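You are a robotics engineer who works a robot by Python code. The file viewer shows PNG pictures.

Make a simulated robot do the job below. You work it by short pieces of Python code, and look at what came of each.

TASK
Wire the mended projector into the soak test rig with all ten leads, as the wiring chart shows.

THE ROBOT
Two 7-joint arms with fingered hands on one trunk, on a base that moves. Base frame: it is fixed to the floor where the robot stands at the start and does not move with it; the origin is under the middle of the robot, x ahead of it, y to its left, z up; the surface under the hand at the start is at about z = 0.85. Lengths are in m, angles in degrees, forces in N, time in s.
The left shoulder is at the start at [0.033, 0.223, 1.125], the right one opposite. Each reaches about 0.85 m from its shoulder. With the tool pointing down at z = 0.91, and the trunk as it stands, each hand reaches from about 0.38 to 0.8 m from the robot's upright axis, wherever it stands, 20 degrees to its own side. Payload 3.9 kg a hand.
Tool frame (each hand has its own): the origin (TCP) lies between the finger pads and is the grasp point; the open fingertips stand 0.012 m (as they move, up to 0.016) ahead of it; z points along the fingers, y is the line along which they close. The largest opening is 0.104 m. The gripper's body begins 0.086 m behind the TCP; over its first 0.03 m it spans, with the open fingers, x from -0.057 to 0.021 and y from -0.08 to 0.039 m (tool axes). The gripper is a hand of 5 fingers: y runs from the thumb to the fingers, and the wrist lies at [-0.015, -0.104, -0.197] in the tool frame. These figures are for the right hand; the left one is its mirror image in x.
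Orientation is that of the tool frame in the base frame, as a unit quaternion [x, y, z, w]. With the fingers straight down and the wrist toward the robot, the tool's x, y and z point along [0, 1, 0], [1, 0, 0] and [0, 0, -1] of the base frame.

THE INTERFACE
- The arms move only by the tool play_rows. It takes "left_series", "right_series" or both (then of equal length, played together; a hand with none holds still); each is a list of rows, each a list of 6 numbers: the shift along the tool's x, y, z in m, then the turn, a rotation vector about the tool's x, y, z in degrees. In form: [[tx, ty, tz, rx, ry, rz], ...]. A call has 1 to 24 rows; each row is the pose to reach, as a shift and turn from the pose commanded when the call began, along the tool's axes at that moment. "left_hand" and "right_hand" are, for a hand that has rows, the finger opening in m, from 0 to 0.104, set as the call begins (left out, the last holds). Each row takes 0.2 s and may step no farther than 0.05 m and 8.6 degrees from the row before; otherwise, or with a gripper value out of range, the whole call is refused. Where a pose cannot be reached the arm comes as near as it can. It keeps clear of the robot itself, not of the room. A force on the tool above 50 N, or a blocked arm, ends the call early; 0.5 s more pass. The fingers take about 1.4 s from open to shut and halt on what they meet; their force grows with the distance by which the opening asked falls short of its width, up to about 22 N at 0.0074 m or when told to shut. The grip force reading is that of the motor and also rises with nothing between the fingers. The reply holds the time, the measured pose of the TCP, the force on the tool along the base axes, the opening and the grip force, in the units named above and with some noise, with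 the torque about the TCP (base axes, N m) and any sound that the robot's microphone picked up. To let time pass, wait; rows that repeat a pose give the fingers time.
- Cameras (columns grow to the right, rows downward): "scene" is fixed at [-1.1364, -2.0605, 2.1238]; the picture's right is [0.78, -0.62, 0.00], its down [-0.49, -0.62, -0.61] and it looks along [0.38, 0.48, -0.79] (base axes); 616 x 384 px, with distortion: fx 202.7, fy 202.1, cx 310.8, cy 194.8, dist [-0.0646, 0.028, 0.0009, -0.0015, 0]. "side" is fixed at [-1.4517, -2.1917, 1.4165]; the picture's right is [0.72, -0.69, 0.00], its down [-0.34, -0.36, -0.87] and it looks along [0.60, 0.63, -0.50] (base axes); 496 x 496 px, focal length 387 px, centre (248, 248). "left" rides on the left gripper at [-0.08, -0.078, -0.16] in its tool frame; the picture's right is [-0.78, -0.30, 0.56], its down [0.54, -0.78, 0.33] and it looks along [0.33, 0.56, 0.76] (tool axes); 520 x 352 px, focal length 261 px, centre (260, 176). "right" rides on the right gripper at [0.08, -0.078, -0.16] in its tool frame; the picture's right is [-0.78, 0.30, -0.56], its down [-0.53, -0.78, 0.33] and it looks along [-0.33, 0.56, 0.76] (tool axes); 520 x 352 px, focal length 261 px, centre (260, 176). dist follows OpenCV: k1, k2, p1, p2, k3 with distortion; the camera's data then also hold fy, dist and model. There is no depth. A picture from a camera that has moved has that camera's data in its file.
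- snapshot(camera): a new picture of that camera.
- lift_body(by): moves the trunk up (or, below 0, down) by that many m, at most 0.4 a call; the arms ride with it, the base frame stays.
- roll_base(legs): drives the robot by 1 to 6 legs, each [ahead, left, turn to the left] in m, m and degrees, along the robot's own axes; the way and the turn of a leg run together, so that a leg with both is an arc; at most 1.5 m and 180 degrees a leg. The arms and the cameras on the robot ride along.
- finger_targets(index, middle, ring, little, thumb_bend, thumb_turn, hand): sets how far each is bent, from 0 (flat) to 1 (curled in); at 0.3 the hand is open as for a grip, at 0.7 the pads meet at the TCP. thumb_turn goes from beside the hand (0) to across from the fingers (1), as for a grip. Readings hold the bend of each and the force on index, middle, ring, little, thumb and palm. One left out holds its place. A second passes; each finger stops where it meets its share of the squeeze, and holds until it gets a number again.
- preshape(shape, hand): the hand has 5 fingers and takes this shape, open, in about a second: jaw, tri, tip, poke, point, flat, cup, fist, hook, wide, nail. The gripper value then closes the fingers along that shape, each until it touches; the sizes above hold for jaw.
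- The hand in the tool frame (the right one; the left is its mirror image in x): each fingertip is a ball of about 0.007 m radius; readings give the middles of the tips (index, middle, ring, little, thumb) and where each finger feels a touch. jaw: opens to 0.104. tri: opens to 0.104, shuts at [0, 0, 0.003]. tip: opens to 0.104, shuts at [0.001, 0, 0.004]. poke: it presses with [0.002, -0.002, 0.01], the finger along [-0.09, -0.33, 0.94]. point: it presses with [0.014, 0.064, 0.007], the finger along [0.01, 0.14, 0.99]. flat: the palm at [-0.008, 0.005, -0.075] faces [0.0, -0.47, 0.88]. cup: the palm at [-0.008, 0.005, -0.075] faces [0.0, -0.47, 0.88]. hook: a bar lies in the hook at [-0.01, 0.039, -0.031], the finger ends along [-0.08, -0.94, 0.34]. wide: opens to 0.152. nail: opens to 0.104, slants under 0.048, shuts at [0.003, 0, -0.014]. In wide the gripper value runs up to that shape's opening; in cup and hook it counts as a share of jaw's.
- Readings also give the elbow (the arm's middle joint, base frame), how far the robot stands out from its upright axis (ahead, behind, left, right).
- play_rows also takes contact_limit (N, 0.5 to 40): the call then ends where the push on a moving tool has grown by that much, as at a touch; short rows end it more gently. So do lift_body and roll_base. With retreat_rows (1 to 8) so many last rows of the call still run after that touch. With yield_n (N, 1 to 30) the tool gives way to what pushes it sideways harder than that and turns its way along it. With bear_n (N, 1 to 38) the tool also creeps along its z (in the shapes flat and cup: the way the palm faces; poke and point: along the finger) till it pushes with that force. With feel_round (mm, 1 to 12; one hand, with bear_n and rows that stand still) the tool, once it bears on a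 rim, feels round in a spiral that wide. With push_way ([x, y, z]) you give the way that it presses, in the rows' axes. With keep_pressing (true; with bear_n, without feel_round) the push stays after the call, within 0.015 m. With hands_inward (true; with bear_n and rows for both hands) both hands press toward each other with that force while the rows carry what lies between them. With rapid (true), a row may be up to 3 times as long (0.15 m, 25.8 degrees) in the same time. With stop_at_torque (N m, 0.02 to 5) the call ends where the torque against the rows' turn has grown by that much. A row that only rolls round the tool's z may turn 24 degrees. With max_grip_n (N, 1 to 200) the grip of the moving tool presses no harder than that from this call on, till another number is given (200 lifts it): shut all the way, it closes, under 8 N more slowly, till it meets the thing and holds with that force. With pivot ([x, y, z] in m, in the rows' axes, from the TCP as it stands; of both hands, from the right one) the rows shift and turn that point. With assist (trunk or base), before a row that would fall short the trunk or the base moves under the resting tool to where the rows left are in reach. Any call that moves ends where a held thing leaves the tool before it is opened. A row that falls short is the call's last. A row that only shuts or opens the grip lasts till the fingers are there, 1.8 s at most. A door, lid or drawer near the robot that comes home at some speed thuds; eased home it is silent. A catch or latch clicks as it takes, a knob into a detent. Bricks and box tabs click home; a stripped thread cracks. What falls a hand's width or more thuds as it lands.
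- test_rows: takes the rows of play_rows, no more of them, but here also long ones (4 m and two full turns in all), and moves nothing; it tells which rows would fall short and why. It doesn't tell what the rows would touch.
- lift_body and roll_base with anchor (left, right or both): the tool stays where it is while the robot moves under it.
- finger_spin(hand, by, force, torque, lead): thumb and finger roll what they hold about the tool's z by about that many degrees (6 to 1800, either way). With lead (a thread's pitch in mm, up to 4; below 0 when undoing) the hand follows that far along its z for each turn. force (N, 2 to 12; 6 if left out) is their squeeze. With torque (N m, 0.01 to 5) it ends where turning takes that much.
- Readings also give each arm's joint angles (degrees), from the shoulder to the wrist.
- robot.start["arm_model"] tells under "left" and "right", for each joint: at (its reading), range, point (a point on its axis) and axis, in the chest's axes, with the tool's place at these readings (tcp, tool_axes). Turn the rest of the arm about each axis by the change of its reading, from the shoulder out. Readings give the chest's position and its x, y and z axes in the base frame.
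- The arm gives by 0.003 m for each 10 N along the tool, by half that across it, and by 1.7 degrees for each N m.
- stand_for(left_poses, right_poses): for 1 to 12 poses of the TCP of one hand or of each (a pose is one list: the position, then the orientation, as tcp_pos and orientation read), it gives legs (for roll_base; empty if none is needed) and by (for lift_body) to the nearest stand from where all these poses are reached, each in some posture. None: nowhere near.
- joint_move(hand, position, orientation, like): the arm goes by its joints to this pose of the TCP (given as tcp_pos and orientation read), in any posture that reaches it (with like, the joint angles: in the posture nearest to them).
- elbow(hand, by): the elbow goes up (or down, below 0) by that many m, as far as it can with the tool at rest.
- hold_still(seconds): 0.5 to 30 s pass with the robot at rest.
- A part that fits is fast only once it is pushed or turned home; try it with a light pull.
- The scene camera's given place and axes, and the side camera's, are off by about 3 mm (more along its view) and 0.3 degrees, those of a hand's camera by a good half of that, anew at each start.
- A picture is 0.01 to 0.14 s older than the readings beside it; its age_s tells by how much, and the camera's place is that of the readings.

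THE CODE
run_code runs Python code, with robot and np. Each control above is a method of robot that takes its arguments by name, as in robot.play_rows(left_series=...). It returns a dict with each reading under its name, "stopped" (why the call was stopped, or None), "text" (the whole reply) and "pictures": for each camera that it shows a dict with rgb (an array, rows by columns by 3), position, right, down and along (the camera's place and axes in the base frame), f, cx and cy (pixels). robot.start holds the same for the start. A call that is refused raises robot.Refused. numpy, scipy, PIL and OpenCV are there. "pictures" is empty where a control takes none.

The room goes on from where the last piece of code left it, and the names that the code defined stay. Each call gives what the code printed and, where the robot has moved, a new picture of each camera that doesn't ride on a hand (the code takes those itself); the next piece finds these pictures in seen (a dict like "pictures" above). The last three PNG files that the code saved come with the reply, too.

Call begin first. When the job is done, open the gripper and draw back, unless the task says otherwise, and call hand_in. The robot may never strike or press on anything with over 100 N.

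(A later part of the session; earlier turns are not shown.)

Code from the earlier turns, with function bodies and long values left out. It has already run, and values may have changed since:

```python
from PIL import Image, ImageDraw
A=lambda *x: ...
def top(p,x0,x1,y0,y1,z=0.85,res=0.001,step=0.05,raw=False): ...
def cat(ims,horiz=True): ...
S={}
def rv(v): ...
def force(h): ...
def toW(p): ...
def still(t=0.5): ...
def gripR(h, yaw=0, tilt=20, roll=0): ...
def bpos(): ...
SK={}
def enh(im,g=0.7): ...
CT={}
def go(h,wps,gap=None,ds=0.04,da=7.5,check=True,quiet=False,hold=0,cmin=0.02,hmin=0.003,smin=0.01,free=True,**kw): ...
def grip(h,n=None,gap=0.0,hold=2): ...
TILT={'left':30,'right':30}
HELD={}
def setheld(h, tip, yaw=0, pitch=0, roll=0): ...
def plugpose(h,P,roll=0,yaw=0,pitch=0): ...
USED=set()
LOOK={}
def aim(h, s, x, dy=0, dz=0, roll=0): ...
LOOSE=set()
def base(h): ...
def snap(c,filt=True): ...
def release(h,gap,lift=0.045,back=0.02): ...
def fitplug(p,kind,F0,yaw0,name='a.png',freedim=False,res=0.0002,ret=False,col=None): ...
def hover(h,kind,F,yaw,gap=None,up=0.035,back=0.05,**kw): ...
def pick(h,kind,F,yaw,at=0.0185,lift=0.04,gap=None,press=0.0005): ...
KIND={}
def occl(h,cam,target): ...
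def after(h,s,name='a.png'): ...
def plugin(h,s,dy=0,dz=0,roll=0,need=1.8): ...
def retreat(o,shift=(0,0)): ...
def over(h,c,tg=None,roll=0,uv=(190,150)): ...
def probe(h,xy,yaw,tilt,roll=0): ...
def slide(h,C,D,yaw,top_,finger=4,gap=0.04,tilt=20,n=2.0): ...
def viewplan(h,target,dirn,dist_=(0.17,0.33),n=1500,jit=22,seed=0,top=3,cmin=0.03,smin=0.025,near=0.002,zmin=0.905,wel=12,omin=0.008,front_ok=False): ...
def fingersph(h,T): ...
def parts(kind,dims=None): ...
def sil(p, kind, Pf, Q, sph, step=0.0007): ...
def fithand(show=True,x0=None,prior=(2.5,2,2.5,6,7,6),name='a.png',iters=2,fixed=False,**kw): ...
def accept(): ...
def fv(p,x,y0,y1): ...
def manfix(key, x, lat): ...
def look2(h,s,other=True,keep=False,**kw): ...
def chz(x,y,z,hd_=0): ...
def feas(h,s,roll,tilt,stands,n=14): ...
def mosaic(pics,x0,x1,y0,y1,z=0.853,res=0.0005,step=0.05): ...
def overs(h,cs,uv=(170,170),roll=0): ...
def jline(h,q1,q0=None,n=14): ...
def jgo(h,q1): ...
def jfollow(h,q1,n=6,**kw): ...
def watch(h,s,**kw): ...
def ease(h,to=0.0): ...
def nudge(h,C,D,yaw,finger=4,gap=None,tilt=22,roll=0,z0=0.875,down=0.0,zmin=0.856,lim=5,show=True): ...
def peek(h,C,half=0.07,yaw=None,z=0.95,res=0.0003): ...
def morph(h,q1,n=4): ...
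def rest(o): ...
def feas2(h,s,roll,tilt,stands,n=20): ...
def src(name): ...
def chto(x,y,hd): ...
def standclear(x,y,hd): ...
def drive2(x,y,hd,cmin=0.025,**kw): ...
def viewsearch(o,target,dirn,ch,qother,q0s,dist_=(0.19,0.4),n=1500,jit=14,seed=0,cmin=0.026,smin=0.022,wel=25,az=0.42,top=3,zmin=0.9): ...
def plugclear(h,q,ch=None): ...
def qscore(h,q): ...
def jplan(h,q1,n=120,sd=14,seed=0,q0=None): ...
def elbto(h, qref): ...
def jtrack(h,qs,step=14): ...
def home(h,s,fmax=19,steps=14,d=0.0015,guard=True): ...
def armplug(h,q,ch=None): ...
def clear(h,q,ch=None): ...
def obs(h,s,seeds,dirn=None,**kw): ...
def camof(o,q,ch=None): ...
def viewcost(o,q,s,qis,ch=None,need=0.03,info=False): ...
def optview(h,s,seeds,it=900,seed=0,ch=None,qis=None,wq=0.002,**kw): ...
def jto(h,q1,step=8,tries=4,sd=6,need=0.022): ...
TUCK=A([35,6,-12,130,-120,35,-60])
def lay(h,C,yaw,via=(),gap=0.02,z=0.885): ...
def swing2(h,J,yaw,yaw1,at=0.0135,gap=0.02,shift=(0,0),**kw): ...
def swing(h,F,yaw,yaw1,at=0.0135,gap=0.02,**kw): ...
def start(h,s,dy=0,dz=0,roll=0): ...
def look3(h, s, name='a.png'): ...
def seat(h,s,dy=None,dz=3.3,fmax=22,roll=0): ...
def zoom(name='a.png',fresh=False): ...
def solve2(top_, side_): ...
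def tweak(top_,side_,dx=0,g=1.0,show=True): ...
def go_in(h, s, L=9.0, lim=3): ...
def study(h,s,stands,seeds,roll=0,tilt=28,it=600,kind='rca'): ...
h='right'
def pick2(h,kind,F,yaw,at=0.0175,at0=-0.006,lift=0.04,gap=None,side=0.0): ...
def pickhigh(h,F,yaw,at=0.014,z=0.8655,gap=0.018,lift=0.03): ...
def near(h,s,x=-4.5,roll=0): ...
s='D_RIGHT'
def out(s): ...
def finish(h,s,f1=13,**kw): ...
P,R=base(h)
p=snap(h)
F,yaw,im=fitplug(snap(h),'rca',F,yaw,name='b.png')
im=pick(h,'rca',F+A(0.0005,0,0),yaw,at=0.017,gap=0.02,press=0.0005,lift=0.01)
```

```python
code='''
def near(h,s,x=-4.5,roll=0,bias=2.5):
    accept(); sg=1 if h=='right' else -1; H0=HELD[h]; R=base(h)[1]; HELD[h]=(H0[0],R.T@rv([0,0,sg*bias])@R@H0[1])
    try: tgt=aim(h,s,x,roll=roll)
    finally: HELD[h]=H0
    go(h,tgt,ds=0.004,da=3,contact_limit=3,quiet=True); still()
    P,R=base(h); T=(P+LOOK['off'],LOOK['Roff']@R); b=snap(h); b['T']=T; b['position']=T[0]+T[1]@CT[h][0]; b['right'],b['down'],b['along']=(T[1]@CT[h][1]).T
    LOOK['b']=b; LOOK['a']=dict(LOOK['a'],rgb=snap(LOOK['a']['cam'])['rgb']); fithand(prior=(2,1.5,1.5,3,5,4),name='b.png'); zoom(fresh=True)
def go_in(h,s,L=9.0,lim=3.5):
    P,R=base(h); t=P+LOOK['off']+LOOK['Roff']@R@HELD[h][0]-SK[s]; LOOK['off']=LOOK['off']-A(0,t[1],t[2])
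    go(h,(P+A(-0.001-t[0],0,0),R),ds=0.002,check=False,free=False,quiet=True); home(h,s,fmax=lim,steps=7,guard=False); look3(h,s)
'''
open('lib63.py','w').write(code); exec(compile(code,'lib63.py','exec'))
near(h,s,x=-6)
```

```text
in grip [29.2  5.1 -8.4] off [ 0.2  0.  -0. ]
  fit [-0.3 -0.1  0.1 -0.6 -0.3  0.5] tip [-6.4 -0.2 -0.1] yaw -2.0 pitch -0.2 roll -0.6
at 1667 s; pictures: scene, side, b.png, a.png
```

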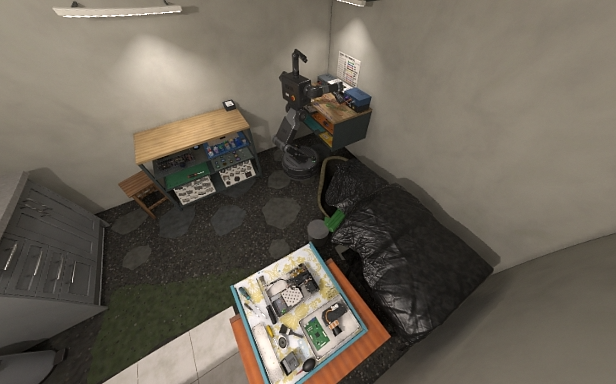

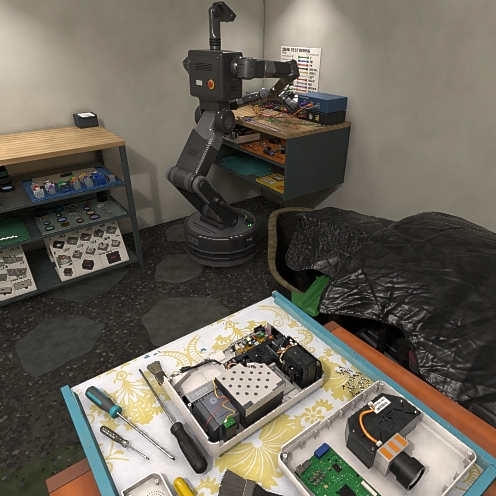

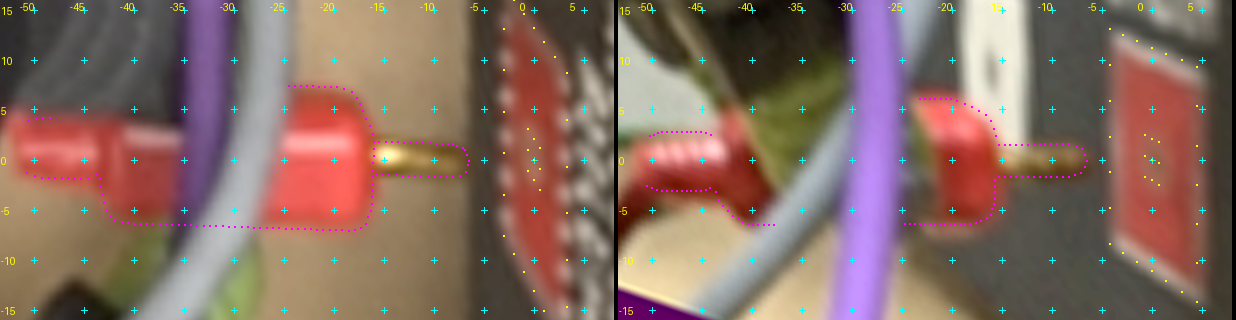

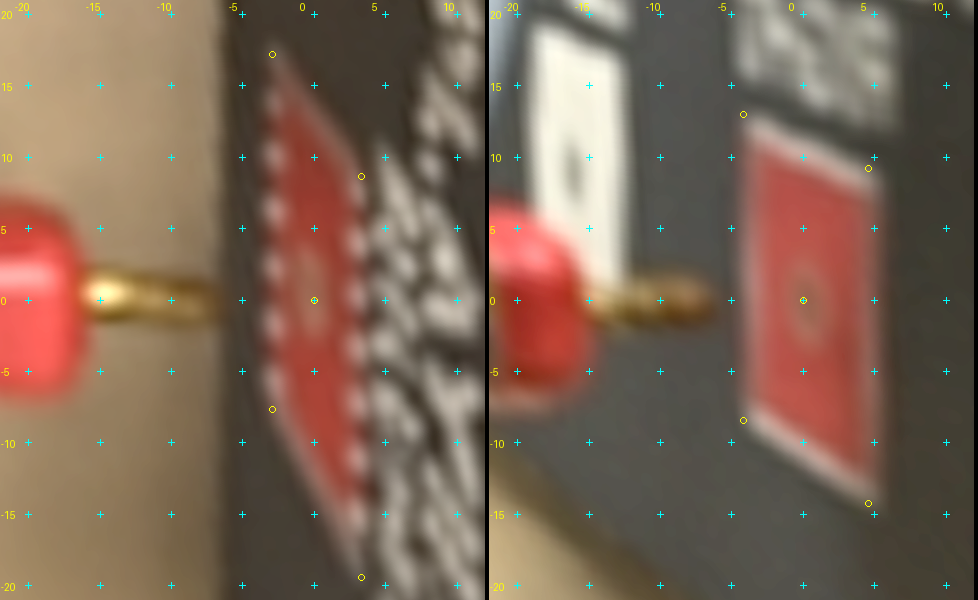

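```python
accept(); tweak(-0.55,0.25,show=False); go_in(h,s,lim=4.5)
```

```text
in grip [28.9  5.2 -8.4] off [ 0.1 -0.5  0.2]
move 0.48 -0.16
0 read [ 0.2 -1.5  0.2] F [-2.1  0.5  0.4] gf 10.0
1 read [ 1.  -1.2  0.9] F [-1.7 -0.4  0.6] gf 22.1
2 read [ 3.6 -2.1 -1.1] F [-2.9 -1.5  0.7] gf 22.7
3 read [ 3.1 -1.7  0.5] F [-5.1 -1.2  0.3] gf 22.5
at 1672 s; pictures: scene, side, a.png
```

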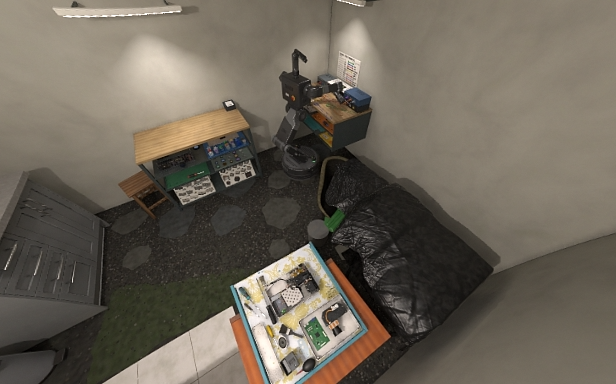

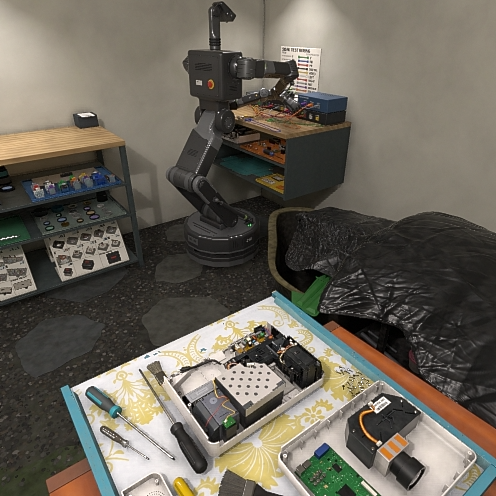

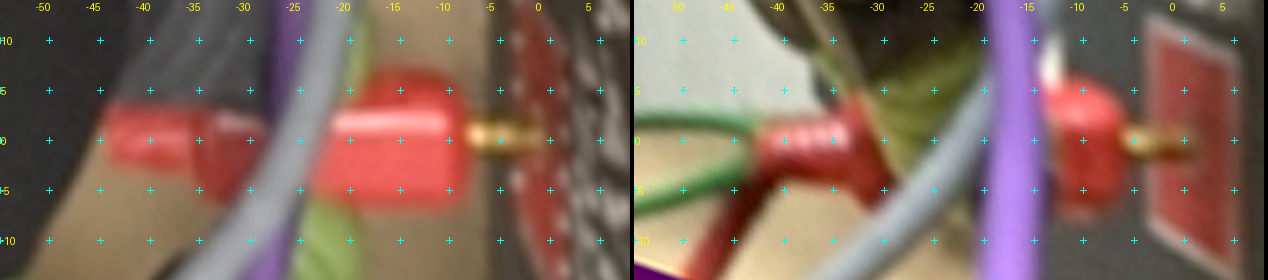

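```python
P,R=base(h); go(h,(P+A(0,0.0005,0.0002),R),check=False,free=False,quiet=True); got=home(h,s,fmax=9,steps=6,guard=False); look3(h,s); print(got)
```

```text
0 read [ 4.9 -1.9  0.1] F [-6.  -1.2 -0.3] gf 22.5
1 read [ 6.1 -1.1  1.4] F [-7.4 -1.8  1.3] gf 21.8
2 read [ 5.6 -1.9  1. ] F [-8.5 -2.2  0.9] gf 22.0
3 read [ 6.2 -1.8  1.7] F [-9.2 -2.3  1.6] gf 22.2
False
at 1675 s; pictures: scene, side, a.png
```

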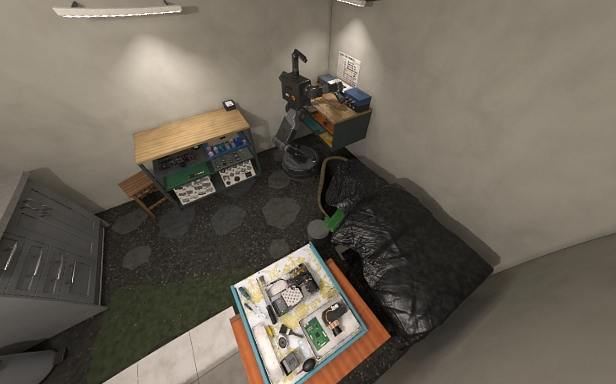

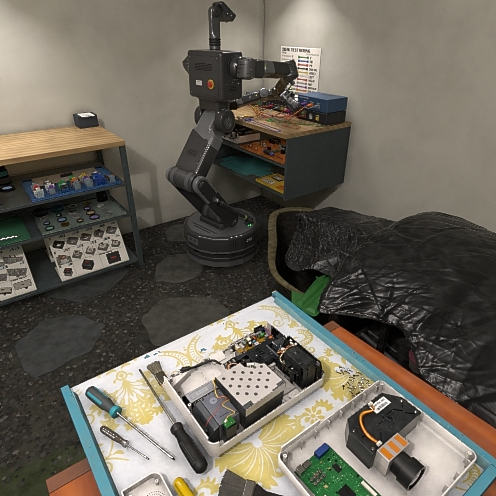

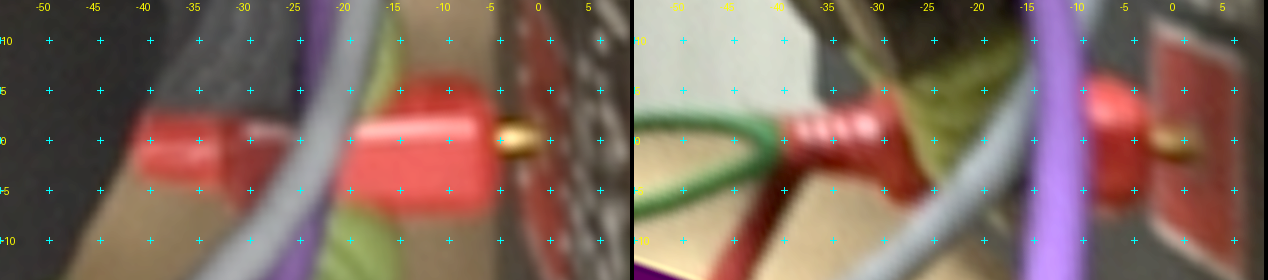

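```python
P,R=base(h); go(h,(P+A(0,0.001,0),R),check=False,free=False,quiet=True); got=home(h,s,fmax=13,steps=6,guard=False); look3(h,s); print(got)
```

```text
0 read [ 8.4 -1.6  2.5] F [-11.5  -2.9   1.6] gf 21.9
1 read [10.6 -0.   1.4] F [-9.4 -3.4  1.4] gf 22.4
  >> heard: snap
2 read [11.4 -0.3  1.2] F [-9.5 -3.3  2.6] gf 22.6
3 read [11.9 -0.1  1.6] F [-11.8  -3.2   1.6] gf 22.0
True
at 1678 s; pictures: scene, side, a.png
```

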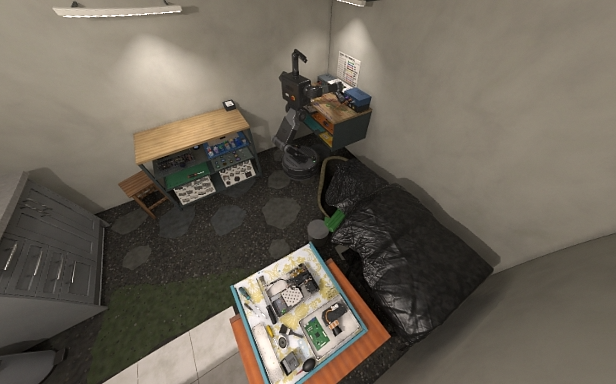

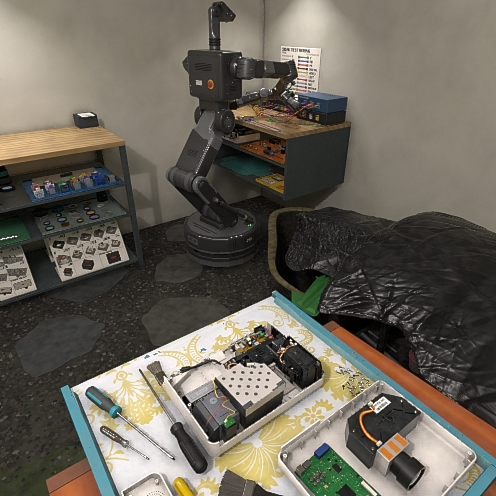

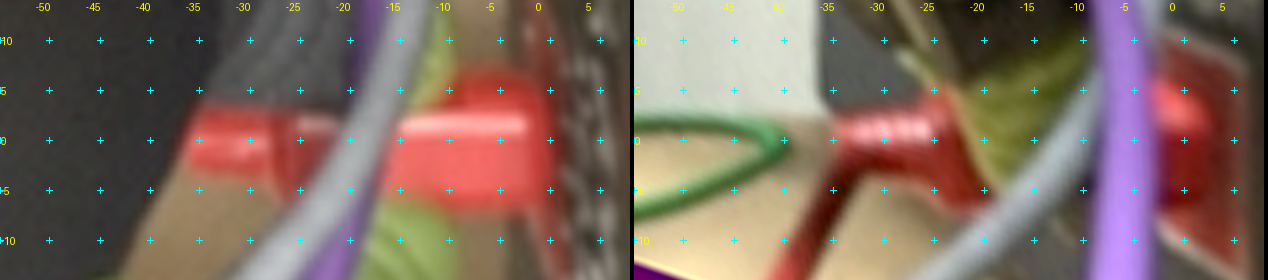

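```python
USED.add(s); release(h,0.019,**out(s)); still(); look3(h,s,'b.png')
P,R=base(h); go(h,[(P+A(-0.04,0,0.01),R),(P+A(-0.06,-0.01,0.08),gripR(h,15,30))],ds=0.015,contact_limit=3,cmin=0.008)
jto('left',TUCK,step=12)
```

```text
eased [ 0.  -1.9  3.1]
right tcp [ 0.7136 -0.3992  0.8913] F [-0.4  0.   0.4] gap 0.0191 gf 0.1 ff [0.1, 0.0, 0.0, 0.0, 0.0, 0.0] elb [ 0.48 -0.51  1.18] q [86.8, 8.3, -118.5, 65.9, -118.1, 97.6, 8.8] stop: None
right tcp [ 0.6534 -0.4013  0.9155] F [0.5 0.3 0.5] gap 0.0179 gf 0.1 ff [0.0, 0.0, 0.0, 0.1, 0.0, 0.0] elb [ 0.49 -0.53  1.2 ] q [90.4, 12.8, -116.9, 84.3, -115.6, 105.5, 19.2] stop: None
right tcp [ 0.5939 -0.4099  0.9939] F [0.  0.6 0.9] gap 0.0179 gf 0.0 ff [0.0, 0.0, 0.1, 0.1, 0.1, 0.0] elb [ 0.46 -0.6   1.31] q [109.7, 24.3, -122.5, 116.5, -114.0, 97.4, 7.4] stop: None
  via [  35.    2.  -20.  100. -126.   25.  -26.] score 0.055 cap 0.040
left tcp [ 0.4742 -0.2111  1.3884] F [-0.9  0.1  0.2] gap 0.0177 gf 0.0 ff [0.0, 0.0, 0.1, 0.0, 0.1, 0.0] elb [ 0.27 -0.02  0.96] q [35.6, 7.6, -12.8, 130.5, -121.2, 33.9, -57.5] stop: None
at 1703 s; pictures: scene, side, b.png
```

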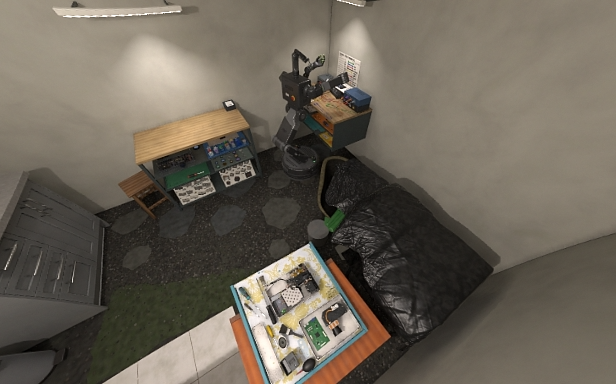

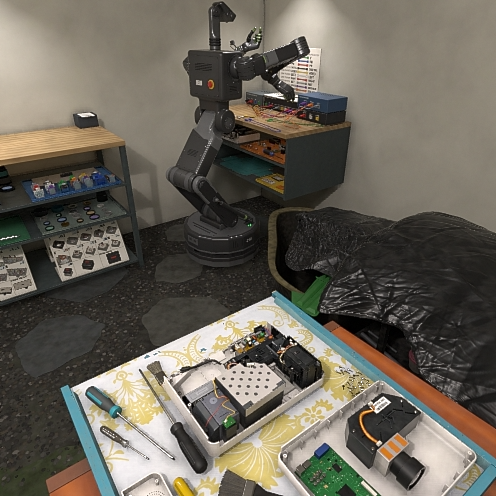

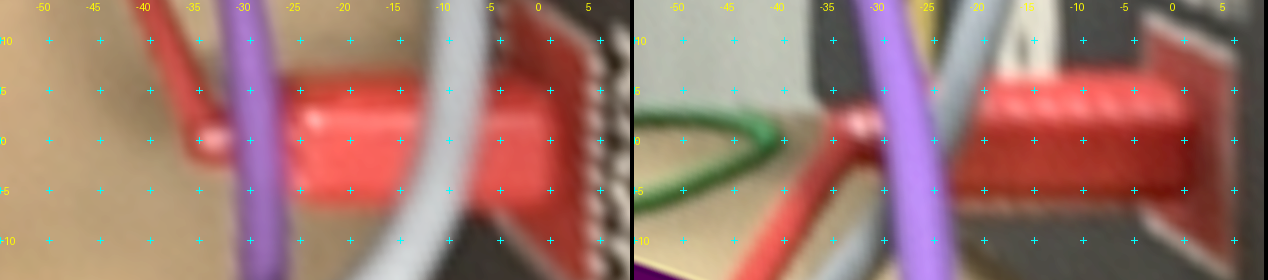

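```python
go(h,(A(0.60,-0.40,0.99),gripR(h,60,26)))
drive2(0.04,-0.12,15)
pics=overs('right',[(0.55,0.09,1.13),(0.52,-0.06,1.13),(0.52,-0.22,1.13)],roll=0)
print(len(pics)); mosaic(pics,0.39,0.79,-0.40,0.27,res=0.0005).save('a.png')
```

```text
right tcp [ 0.6004 -0.4013  0.9904] F [ 0.2 -0.1  0.2] gap 0.0179 gf 0.1 ff [0.0, 0.0, 0.0, 0.1, 0.0, 0.0] elb [ 0.42 -0.71  1.29] q [111.9, 44.0, -125.4, 125.7, -137.2, 70.0, -34.9] stop: None
   left clear 0.098 tcp [0.403 0.02  1.389] elb [0.18 0.19 0.96]
   right clear 0.119 tcp [ 0.545 -0.158  0.992] elb [ 0.39 -0.48  1.29]
base [ 0.0448 -0.1194 14.65  ] None [0.508, 0.35, 0.316, 0.516]
3
at 1714 s; pictures: scene, side, a.png
```

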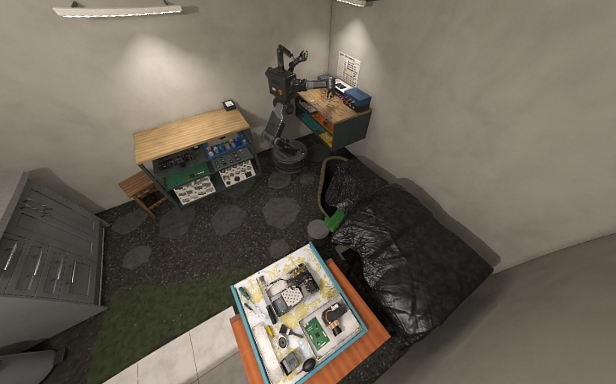

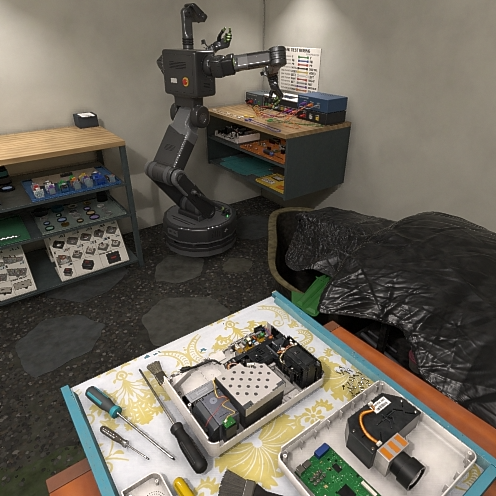

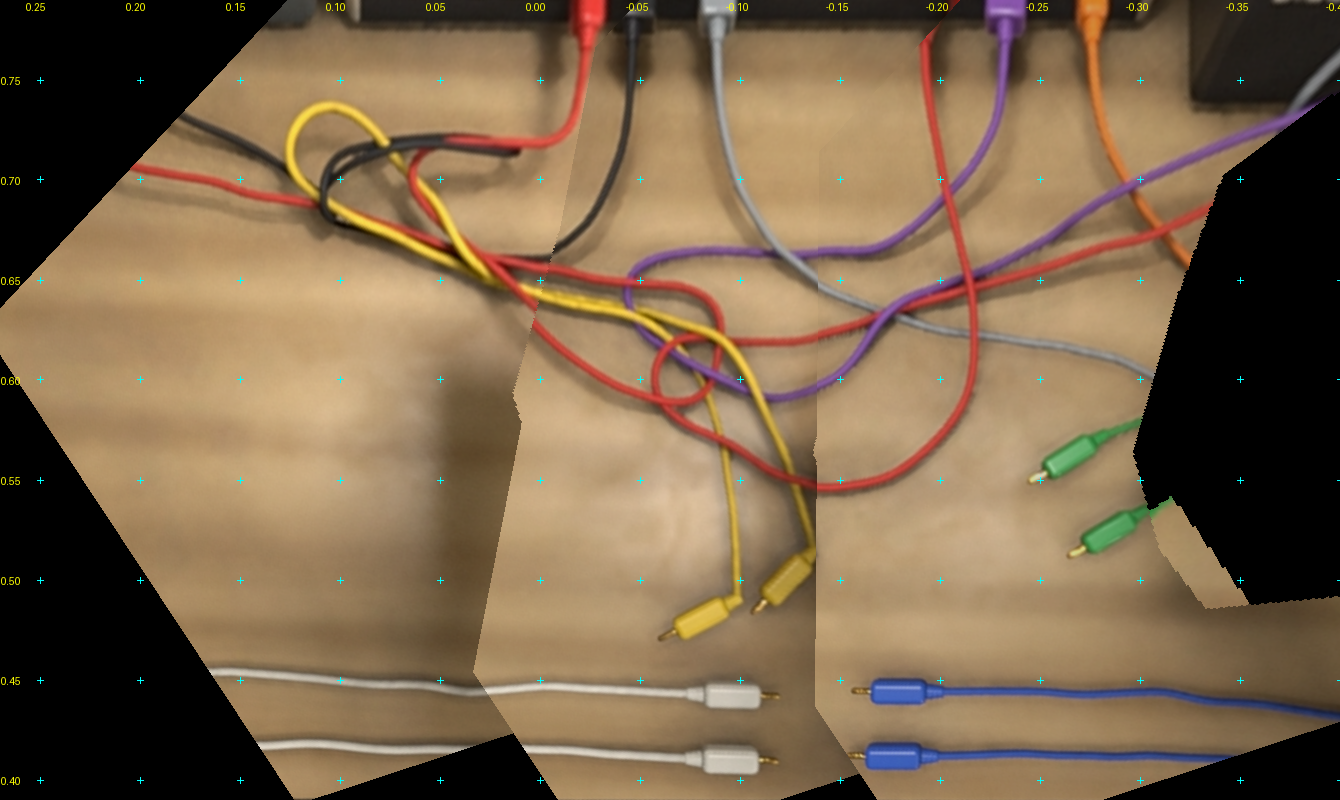

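```python
TILT[h]=29
go(h,(A(0.51,-0.13,0.95),gripR(h,110,29)))
F,yaw,im=hover(h,'rca',A(0.475,-0.068),117,gap=0.02,back=0.045)
```

```text
right tcp [ 0.5101 -0.1292  0.9503] F [0.1 0.7 0.3] gap 0.0179 gf 0.0 ff [0.0, 0.0, 0.1, 0.0, 0.0, 0.0] elb [ 0.37 -0.54  1.22] q [94.4, 57.3, -113.8, 118.8, -132.4, 32.2, -90.3] stop: None
right tcp [ 0.4948 -0.1067  0.8966] F [0.  0.5 0.4] gap 0.0183 gf 0.1 ff [0.1, 0.0, 0.0, 0.1, 0.0, 0.0] elb [ 0.38 -0.51  1.19] q [88.1, 51.9, -115.7, 113.9, -139.3, 26.0, -90.1] stop: None
  plug front [ 0.4756 -0.0677  0.8561] yaw 118.4 score 206 []
at 1718 s; pictures: scene, side, a.png
```

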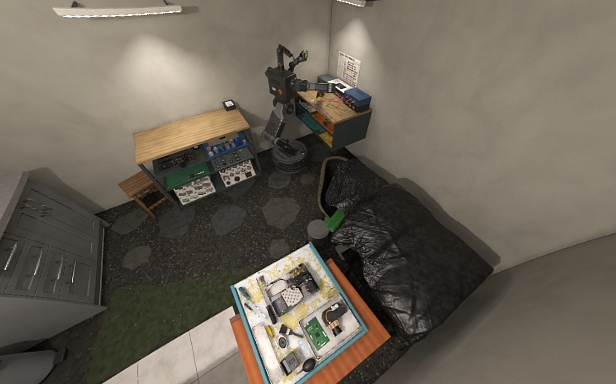

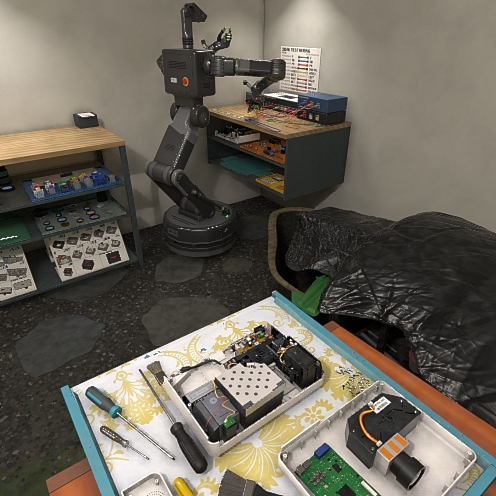

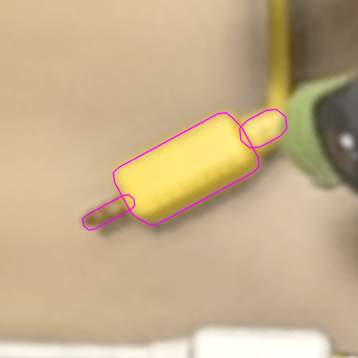

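```python
im=pick(h,'rca',F,yaw,at=0.017,gap=0.02,press=0.0005,lift=0.05); im.save('b.png'); print(S['right_fingertips'])
assert S['right_finger forces'][0]>3
r=go(h,[(A(0.53,-0.07,0.935),gripR(h,110,29)),(A(0.585,-0.075,0.94),gripR(h,75,29))],ds=0.012,da=5,contact_limit=3); assert not r['stopped']
b=bpos(); drive2(0.13,-0.12,b[2],contact_limit=4)
r=go(h,[(A(0.68,-0.11,0.93),gripR(h,15,29))],ds=0.012,da=5,contact_limit=3); still(); print(force(h))
p=snap(h); Image.fromarray(p['rgb']).resize((1040,704),Image.LANCZOS).save('a.png')
```

```text
>> stopped in row 9 (right hand): the force on the tool changed by as much as was asked; the commanded pose now lies on the row's line, as far along as the tool got
right tcp [ 0.4849 -0.084   0.8629] F [-0.  -0.4  1.5] gap 0.0181 gf 0.0 ff [0.0, 0.0, 0.1, 0.0, 1.2, 0.0] elb [ 0.39 -0.49  1.16] q [80.6, 47.7, -112.4, 110.5, -145.4, 26.2, -87.5] stop: stopped in row 9 (right hand): the force on the tool changed by as much as was asked; the commanded pose now lies on the row's line, as far along as the tool got
right tcp [ 0.4844 -0.0839  0.863 ] F [ 0.1 -0.3  1.6] gap 0.0044 gf 2.6 ff [3.8, 0.0, 0.1, 0.1, 4.4, 0.0] elb [ 0.39 -0.49  1.16] q [80.5, 47.8, -112.2, 110.7, -145.6, 26.3, -87.4] stop: None
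right tcp [ 0.4849 -0.0837  0.8628] F [-1.8 -0.5  1.6] gap 0.0051 gf 9.8 ff [10.1, 0.0, 0.0, 0.1, 11.5, 0.0] elb [ 0.39 -0.49  1.16] q [80.5, 47.8, -112.2, 110.7, -145.5, 26.3, -87.4] stop: None
right tcp [ 0.4829 -0.0854  0.9127] F [ 0.4 -0.6 -0.6] gap 0.0044 gf 9.7 ff [10.5, 0.0, 0.0, 0.1, 10.4, 0.1] elb [ 0.39 -0.51  1.2 ] q [88.5, 49.6, -113.2, 115.8, -137.3, 29.6, -90.6] stop: None
[[0.0014, 0.0102, 0.0043], [-0.008, -0.0021, -0.059], [-0.026, -0.0042, -0.0648], [-0.0371, -0.0056, -0.0707], [-0.0005, -0.0116, 0.0031]]
right tcp [ 0.5847 -0.0735  0.9406] F [-0.1  0.3 -0.2] gap 0.0041 gf 9.3 ff [10.5, 0.0, 0.0, 0.1, 10.5, 0.0] elb [ 0.42 -0.45  1.17] q [83.6, 38.3, -100.6, 108.9, -147.7, 66.4, -52.9] stop: None
   left clear 0.094 tcp [0.489 0.019 1.389] elb [0.27 0.19 0.95]
   right clear 0.075 tcp [ 0.669 -0.073  0.941] elb [ 0.5  -0.45  1.17]
base [ 0.1231 -0.1225 14.65  ] None [0.566, 0.35, 0.316, 0.479]
right tcp [ 0.6792 -0.1093  0.9321] F [-0.1  0.5  0.4] gap 0.0037 gf 9.7 ff [10.3, 0.0, 0.0, 0.0, 10.5, 0.1] elb [ 0.53 -0.32  1.2 ] q [90.0, 16.3, -108.9, 91.4, -124.6, 103.1, -3.0] stop: None
[0.1113 0.7195 0.    ]
at 1741 s; pictures: scene, side, b.png, a.png
```

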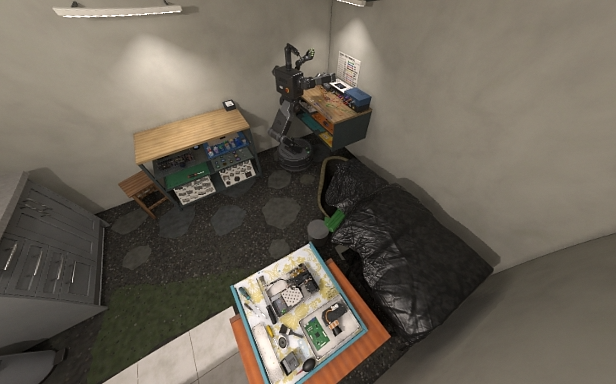

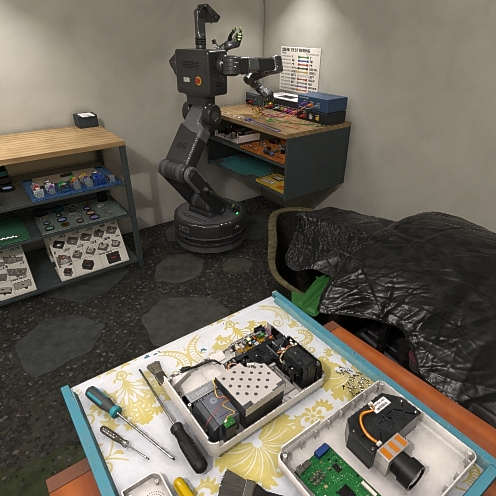

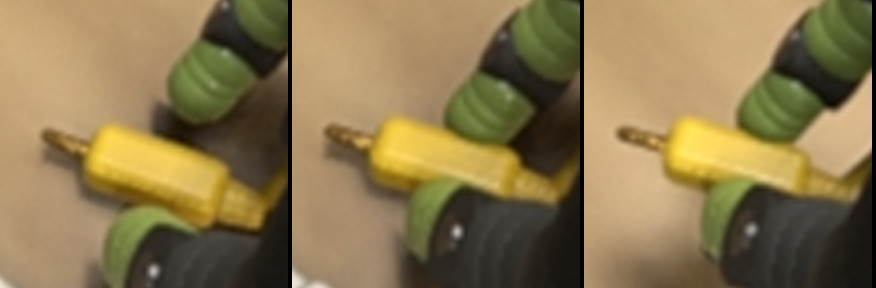

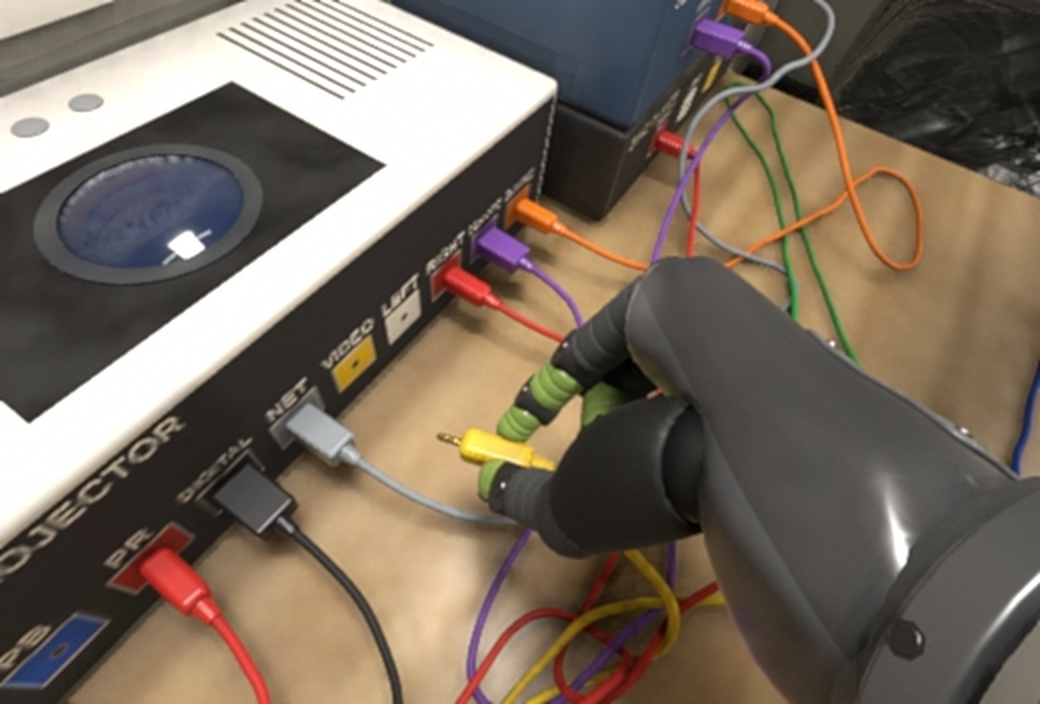

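```python
h='right'; s='P_VIDEO'; LOOK.clear()
print(HELD[h][0], KIND[h], TILT)
r=go(h,[plugpose(h,SK[s]+A(-0.035,0,0.015)),plugpose(h,SK[s]+A(-0.015,0,0))],ds=0.01,contact_limit=3)
CAMZ=0.925
qv=optview(h,s,[A([51,5,-28,61,-125,34,10]),A([38,4,-31,74,-135,18,16])],wq=0.0003)
print(qv.round(0))
from PIL import Image
Image.fromarray(snap('right')['rgb']).resize((1040,704)).save('a.png')
```

```text
[0.0224 0.     0.0194] rca {'left': 27, 'right': 29}
right tcp [ 0.7293 -0.1223  0.8901] F [-0.7  0.9 -0.2] gap 0.0048 gf 9.6 ff [10.8, 0.0, 0.1, 0.1, 11.0, 0.1] elb [ 0.52 -0.28  1.16] q [83.9, 9.1, -108.6, 66.5, -122.3, 100.8, -4.1] stop: None
   cost 7.26 pen 0.00 D 0.32 el 18 az 14 uv [58. 38.] cl [0.055 0.031 0.038 0.09  0.058] q [  53.    8.  -44.   60. -115.   19.    9.] cam [0.692 0.177 0.983]
   cost 7.35 pen 0.03 D 0.33 el 17 az 15 uv [56. 41.] cl [0.06  0.033 0.035 0.091 0.055] q [  44.    1.  -24.   64. -120.   26.   -7.] cam [0.68  0.183 0.98 ]
[  53.    8.  -44.   60. -115.   19.    9.]
at 1744 s; pictures: scene, side, a.png
```

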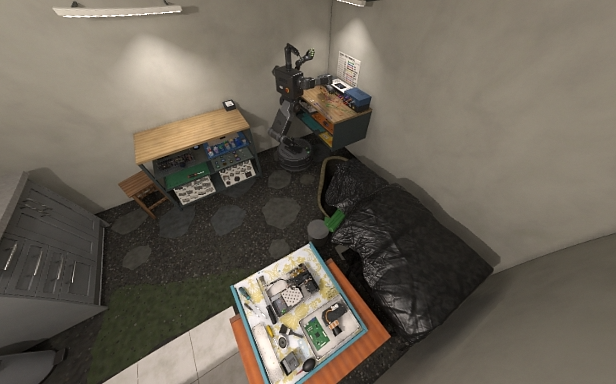

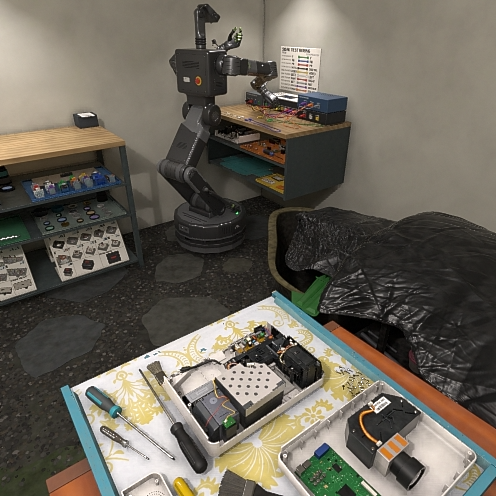

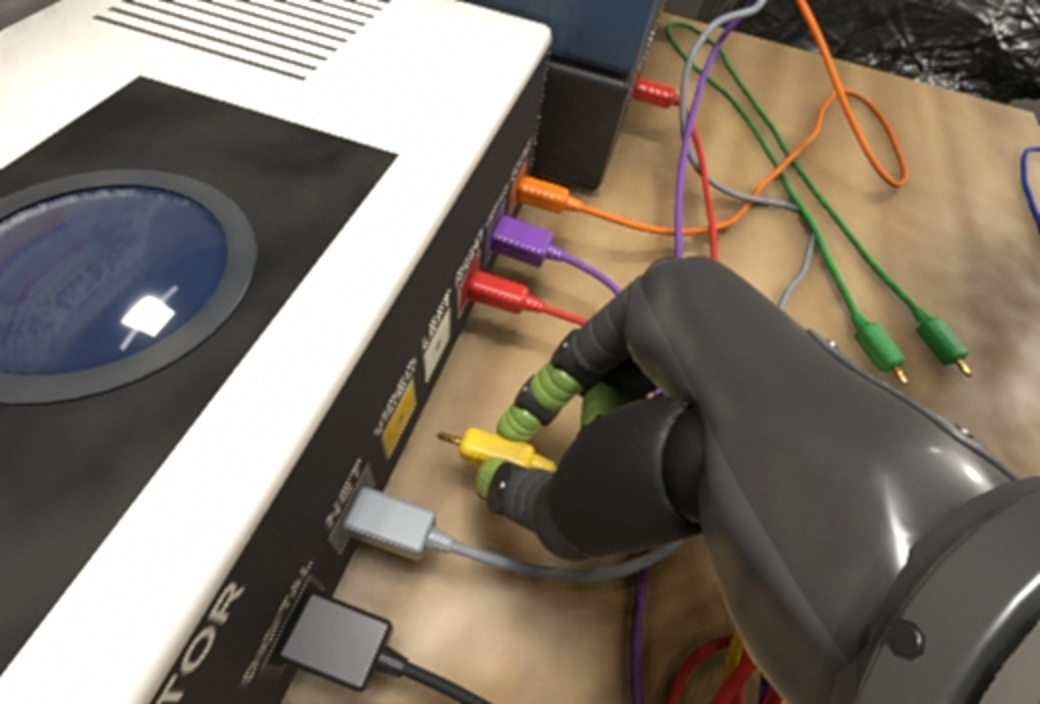

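```python
jto('left',qv,step=10)
look2(h,s,prior=(2.5,2,2.5,3,10,8))
```

```text
via [  70.   13.  -45.   86. -111.   12.    6.] score 0.031 cap 0.030
left tcp [0.8409 0.0586 1.0295] F [-0.9 -0.4  0. ] gap 0.0177 gf 0.0 ff [0.0, 0.0, 0.0, 0.1, 0.1, 0.1] elb [0.33 0.2  1.02] q [53.0, 8.5, -44.2, 60.3, -115.0, 18.7, 10.2] stop: None
  fix right [ 0.  -0.2  0. ] ['VIDEO', 'LEFT']
  fix left [-1.8 -0.1 -0.6] ['LEFT']
  fit [ 0.8  0.  -0.4 -0.3 -3.   4.1] tip [-15.    1.5  -1.5] yaw 4.2 pitch -3.2 roll -0.4
at 1757 s; pictures: scene, side, a.png
```

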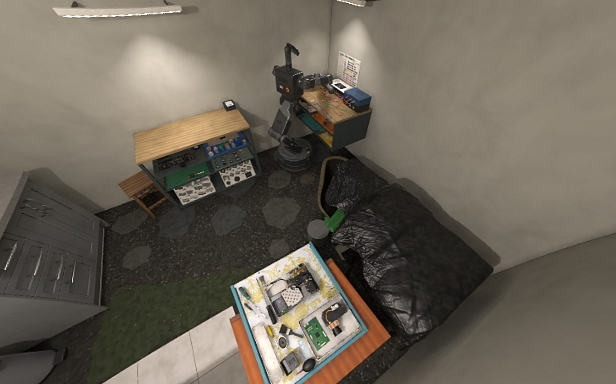

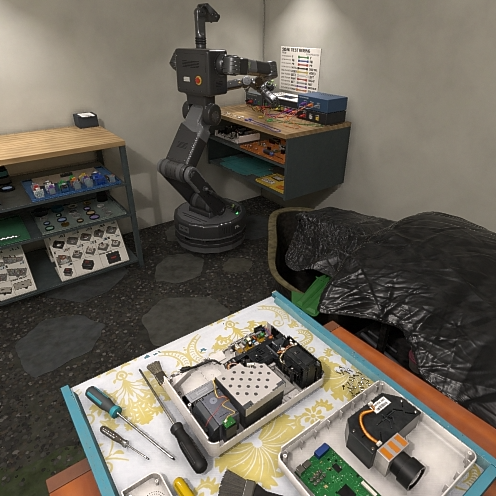

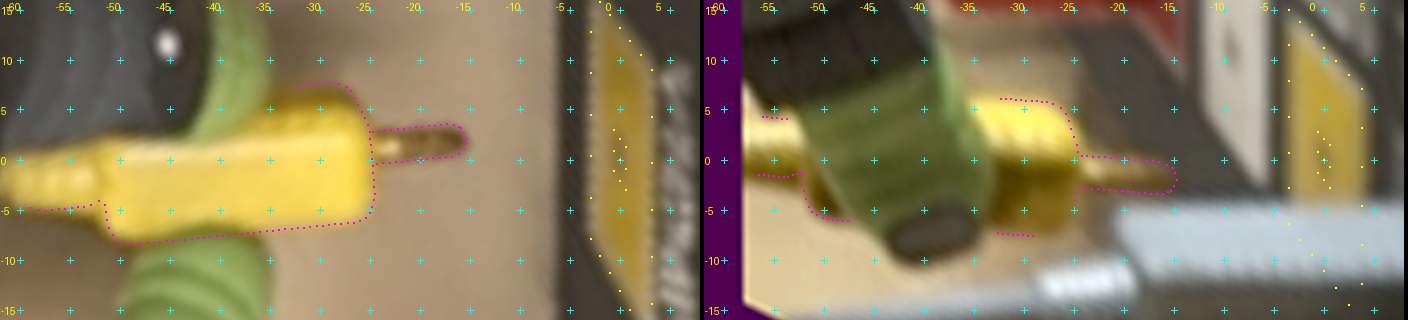

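```python
near(h,s,x=-5)
```

```text
in grip [29.7  1.6 -7.7] off [-0.1 -0.3  0.1]
  fit [ 0.4 -0.8 -1.7  0.1 -0.7 -0.3] tip [-4.8 -0.9 -1.9] yaw -2.8 pitch -0.7 roll 0.1
at 1758 s; pictures: scene, side, b.png, a.png
```

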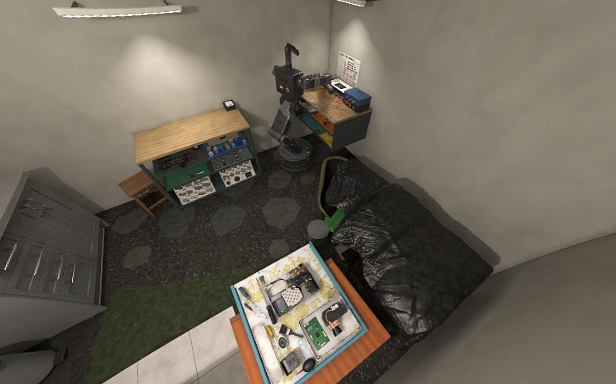

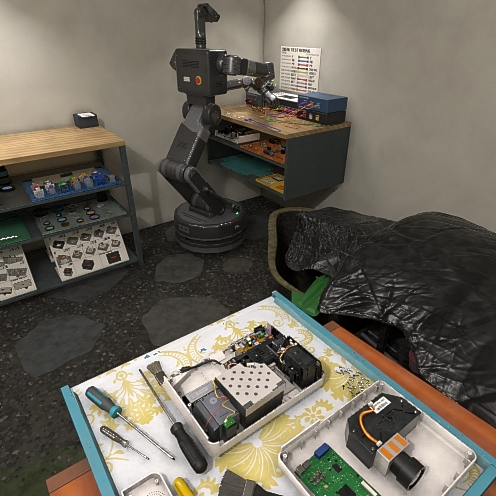

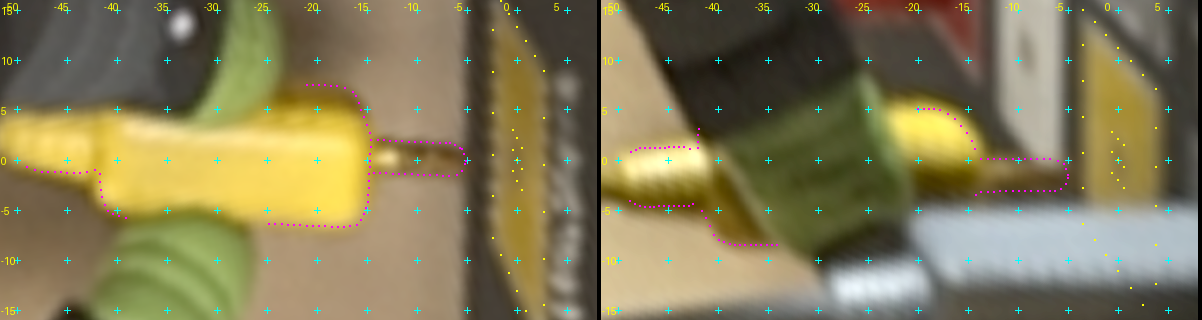

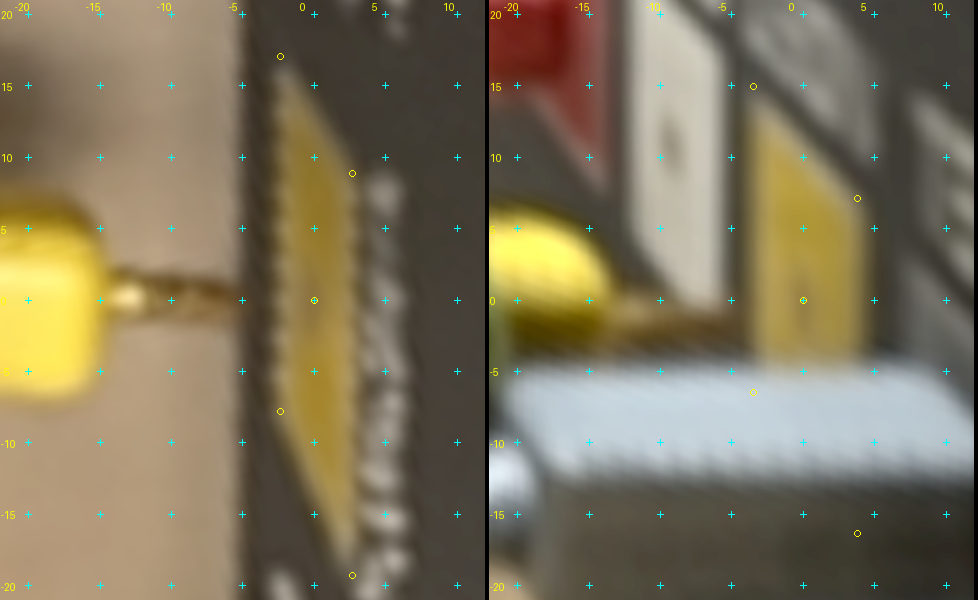

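```python
accept(); tweak(0.1,-1.2,show=True)
```

```text
in grip [30.1  0.8 -9.6] off [-0.2 -1.1  0.1]
move 0.5 1.37
at 1760 s; pictures: scene, side, a.png
```

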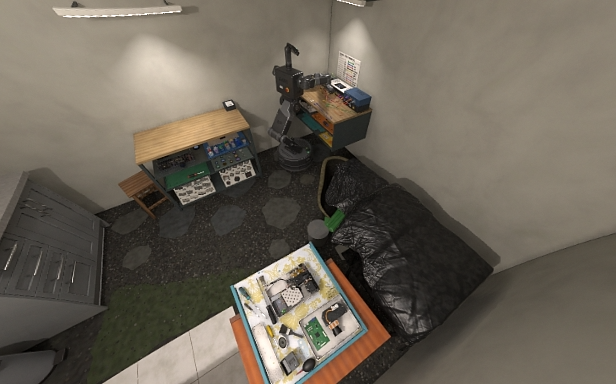

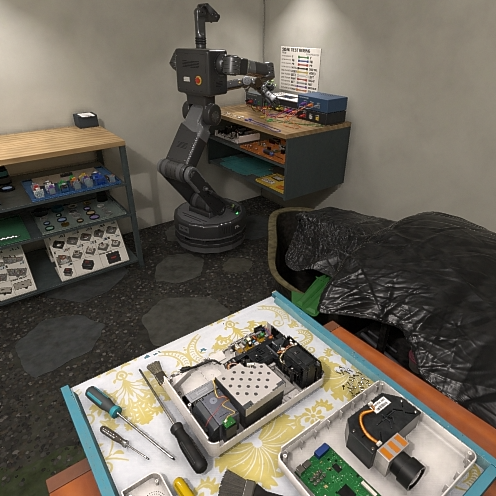

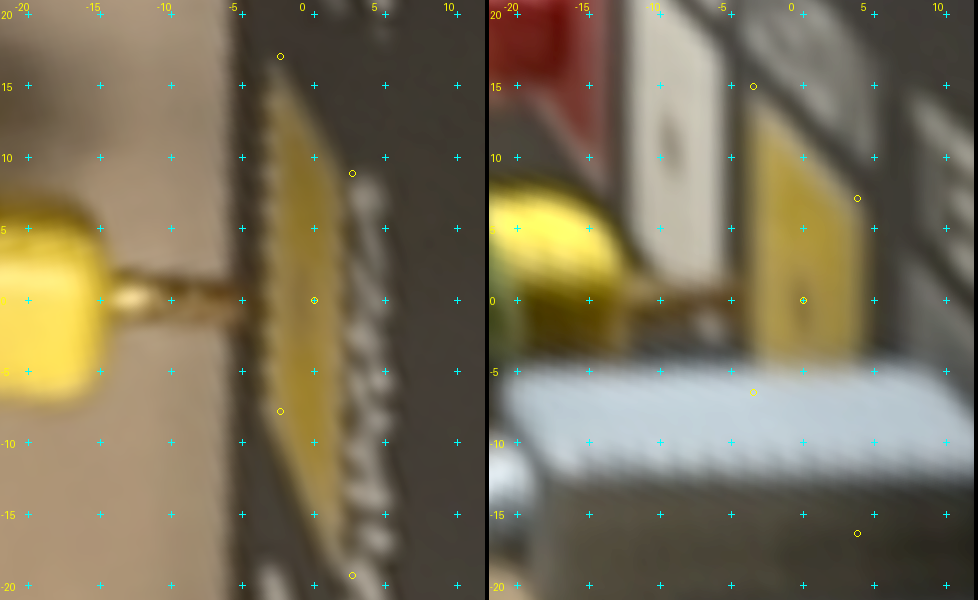

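```python
tweak(0.0,0.4,show=False); go_in(h,s,lim=4.5)
```

```text
move -0.21 -0.47
0 read [ 1.7 -2.9 -0.9] F [ 0.6 -0.8 -0.5] gf 9.9
1 read [ 2.  -1.2  0.7] F [-0.5 -0.9  0.4] gf 9.8
2 read [ 3.3 -2.8 -0. ] F [-1.4  0.1 -0.2] gf 10.0
3 read [ 3.9 -2.3  0.9] F [-1.8 -2.   0.7] gf 13.5
4 read [ 5.3 -2.8  2.1] F [-3.2 -0.   0.1] gf 22.0
5 read [ 6.1 -2.6  0.2] F [-8.5 -1.6  1.8] gf 21.6
at 1767 s; pictures: scene, side, a.png
```

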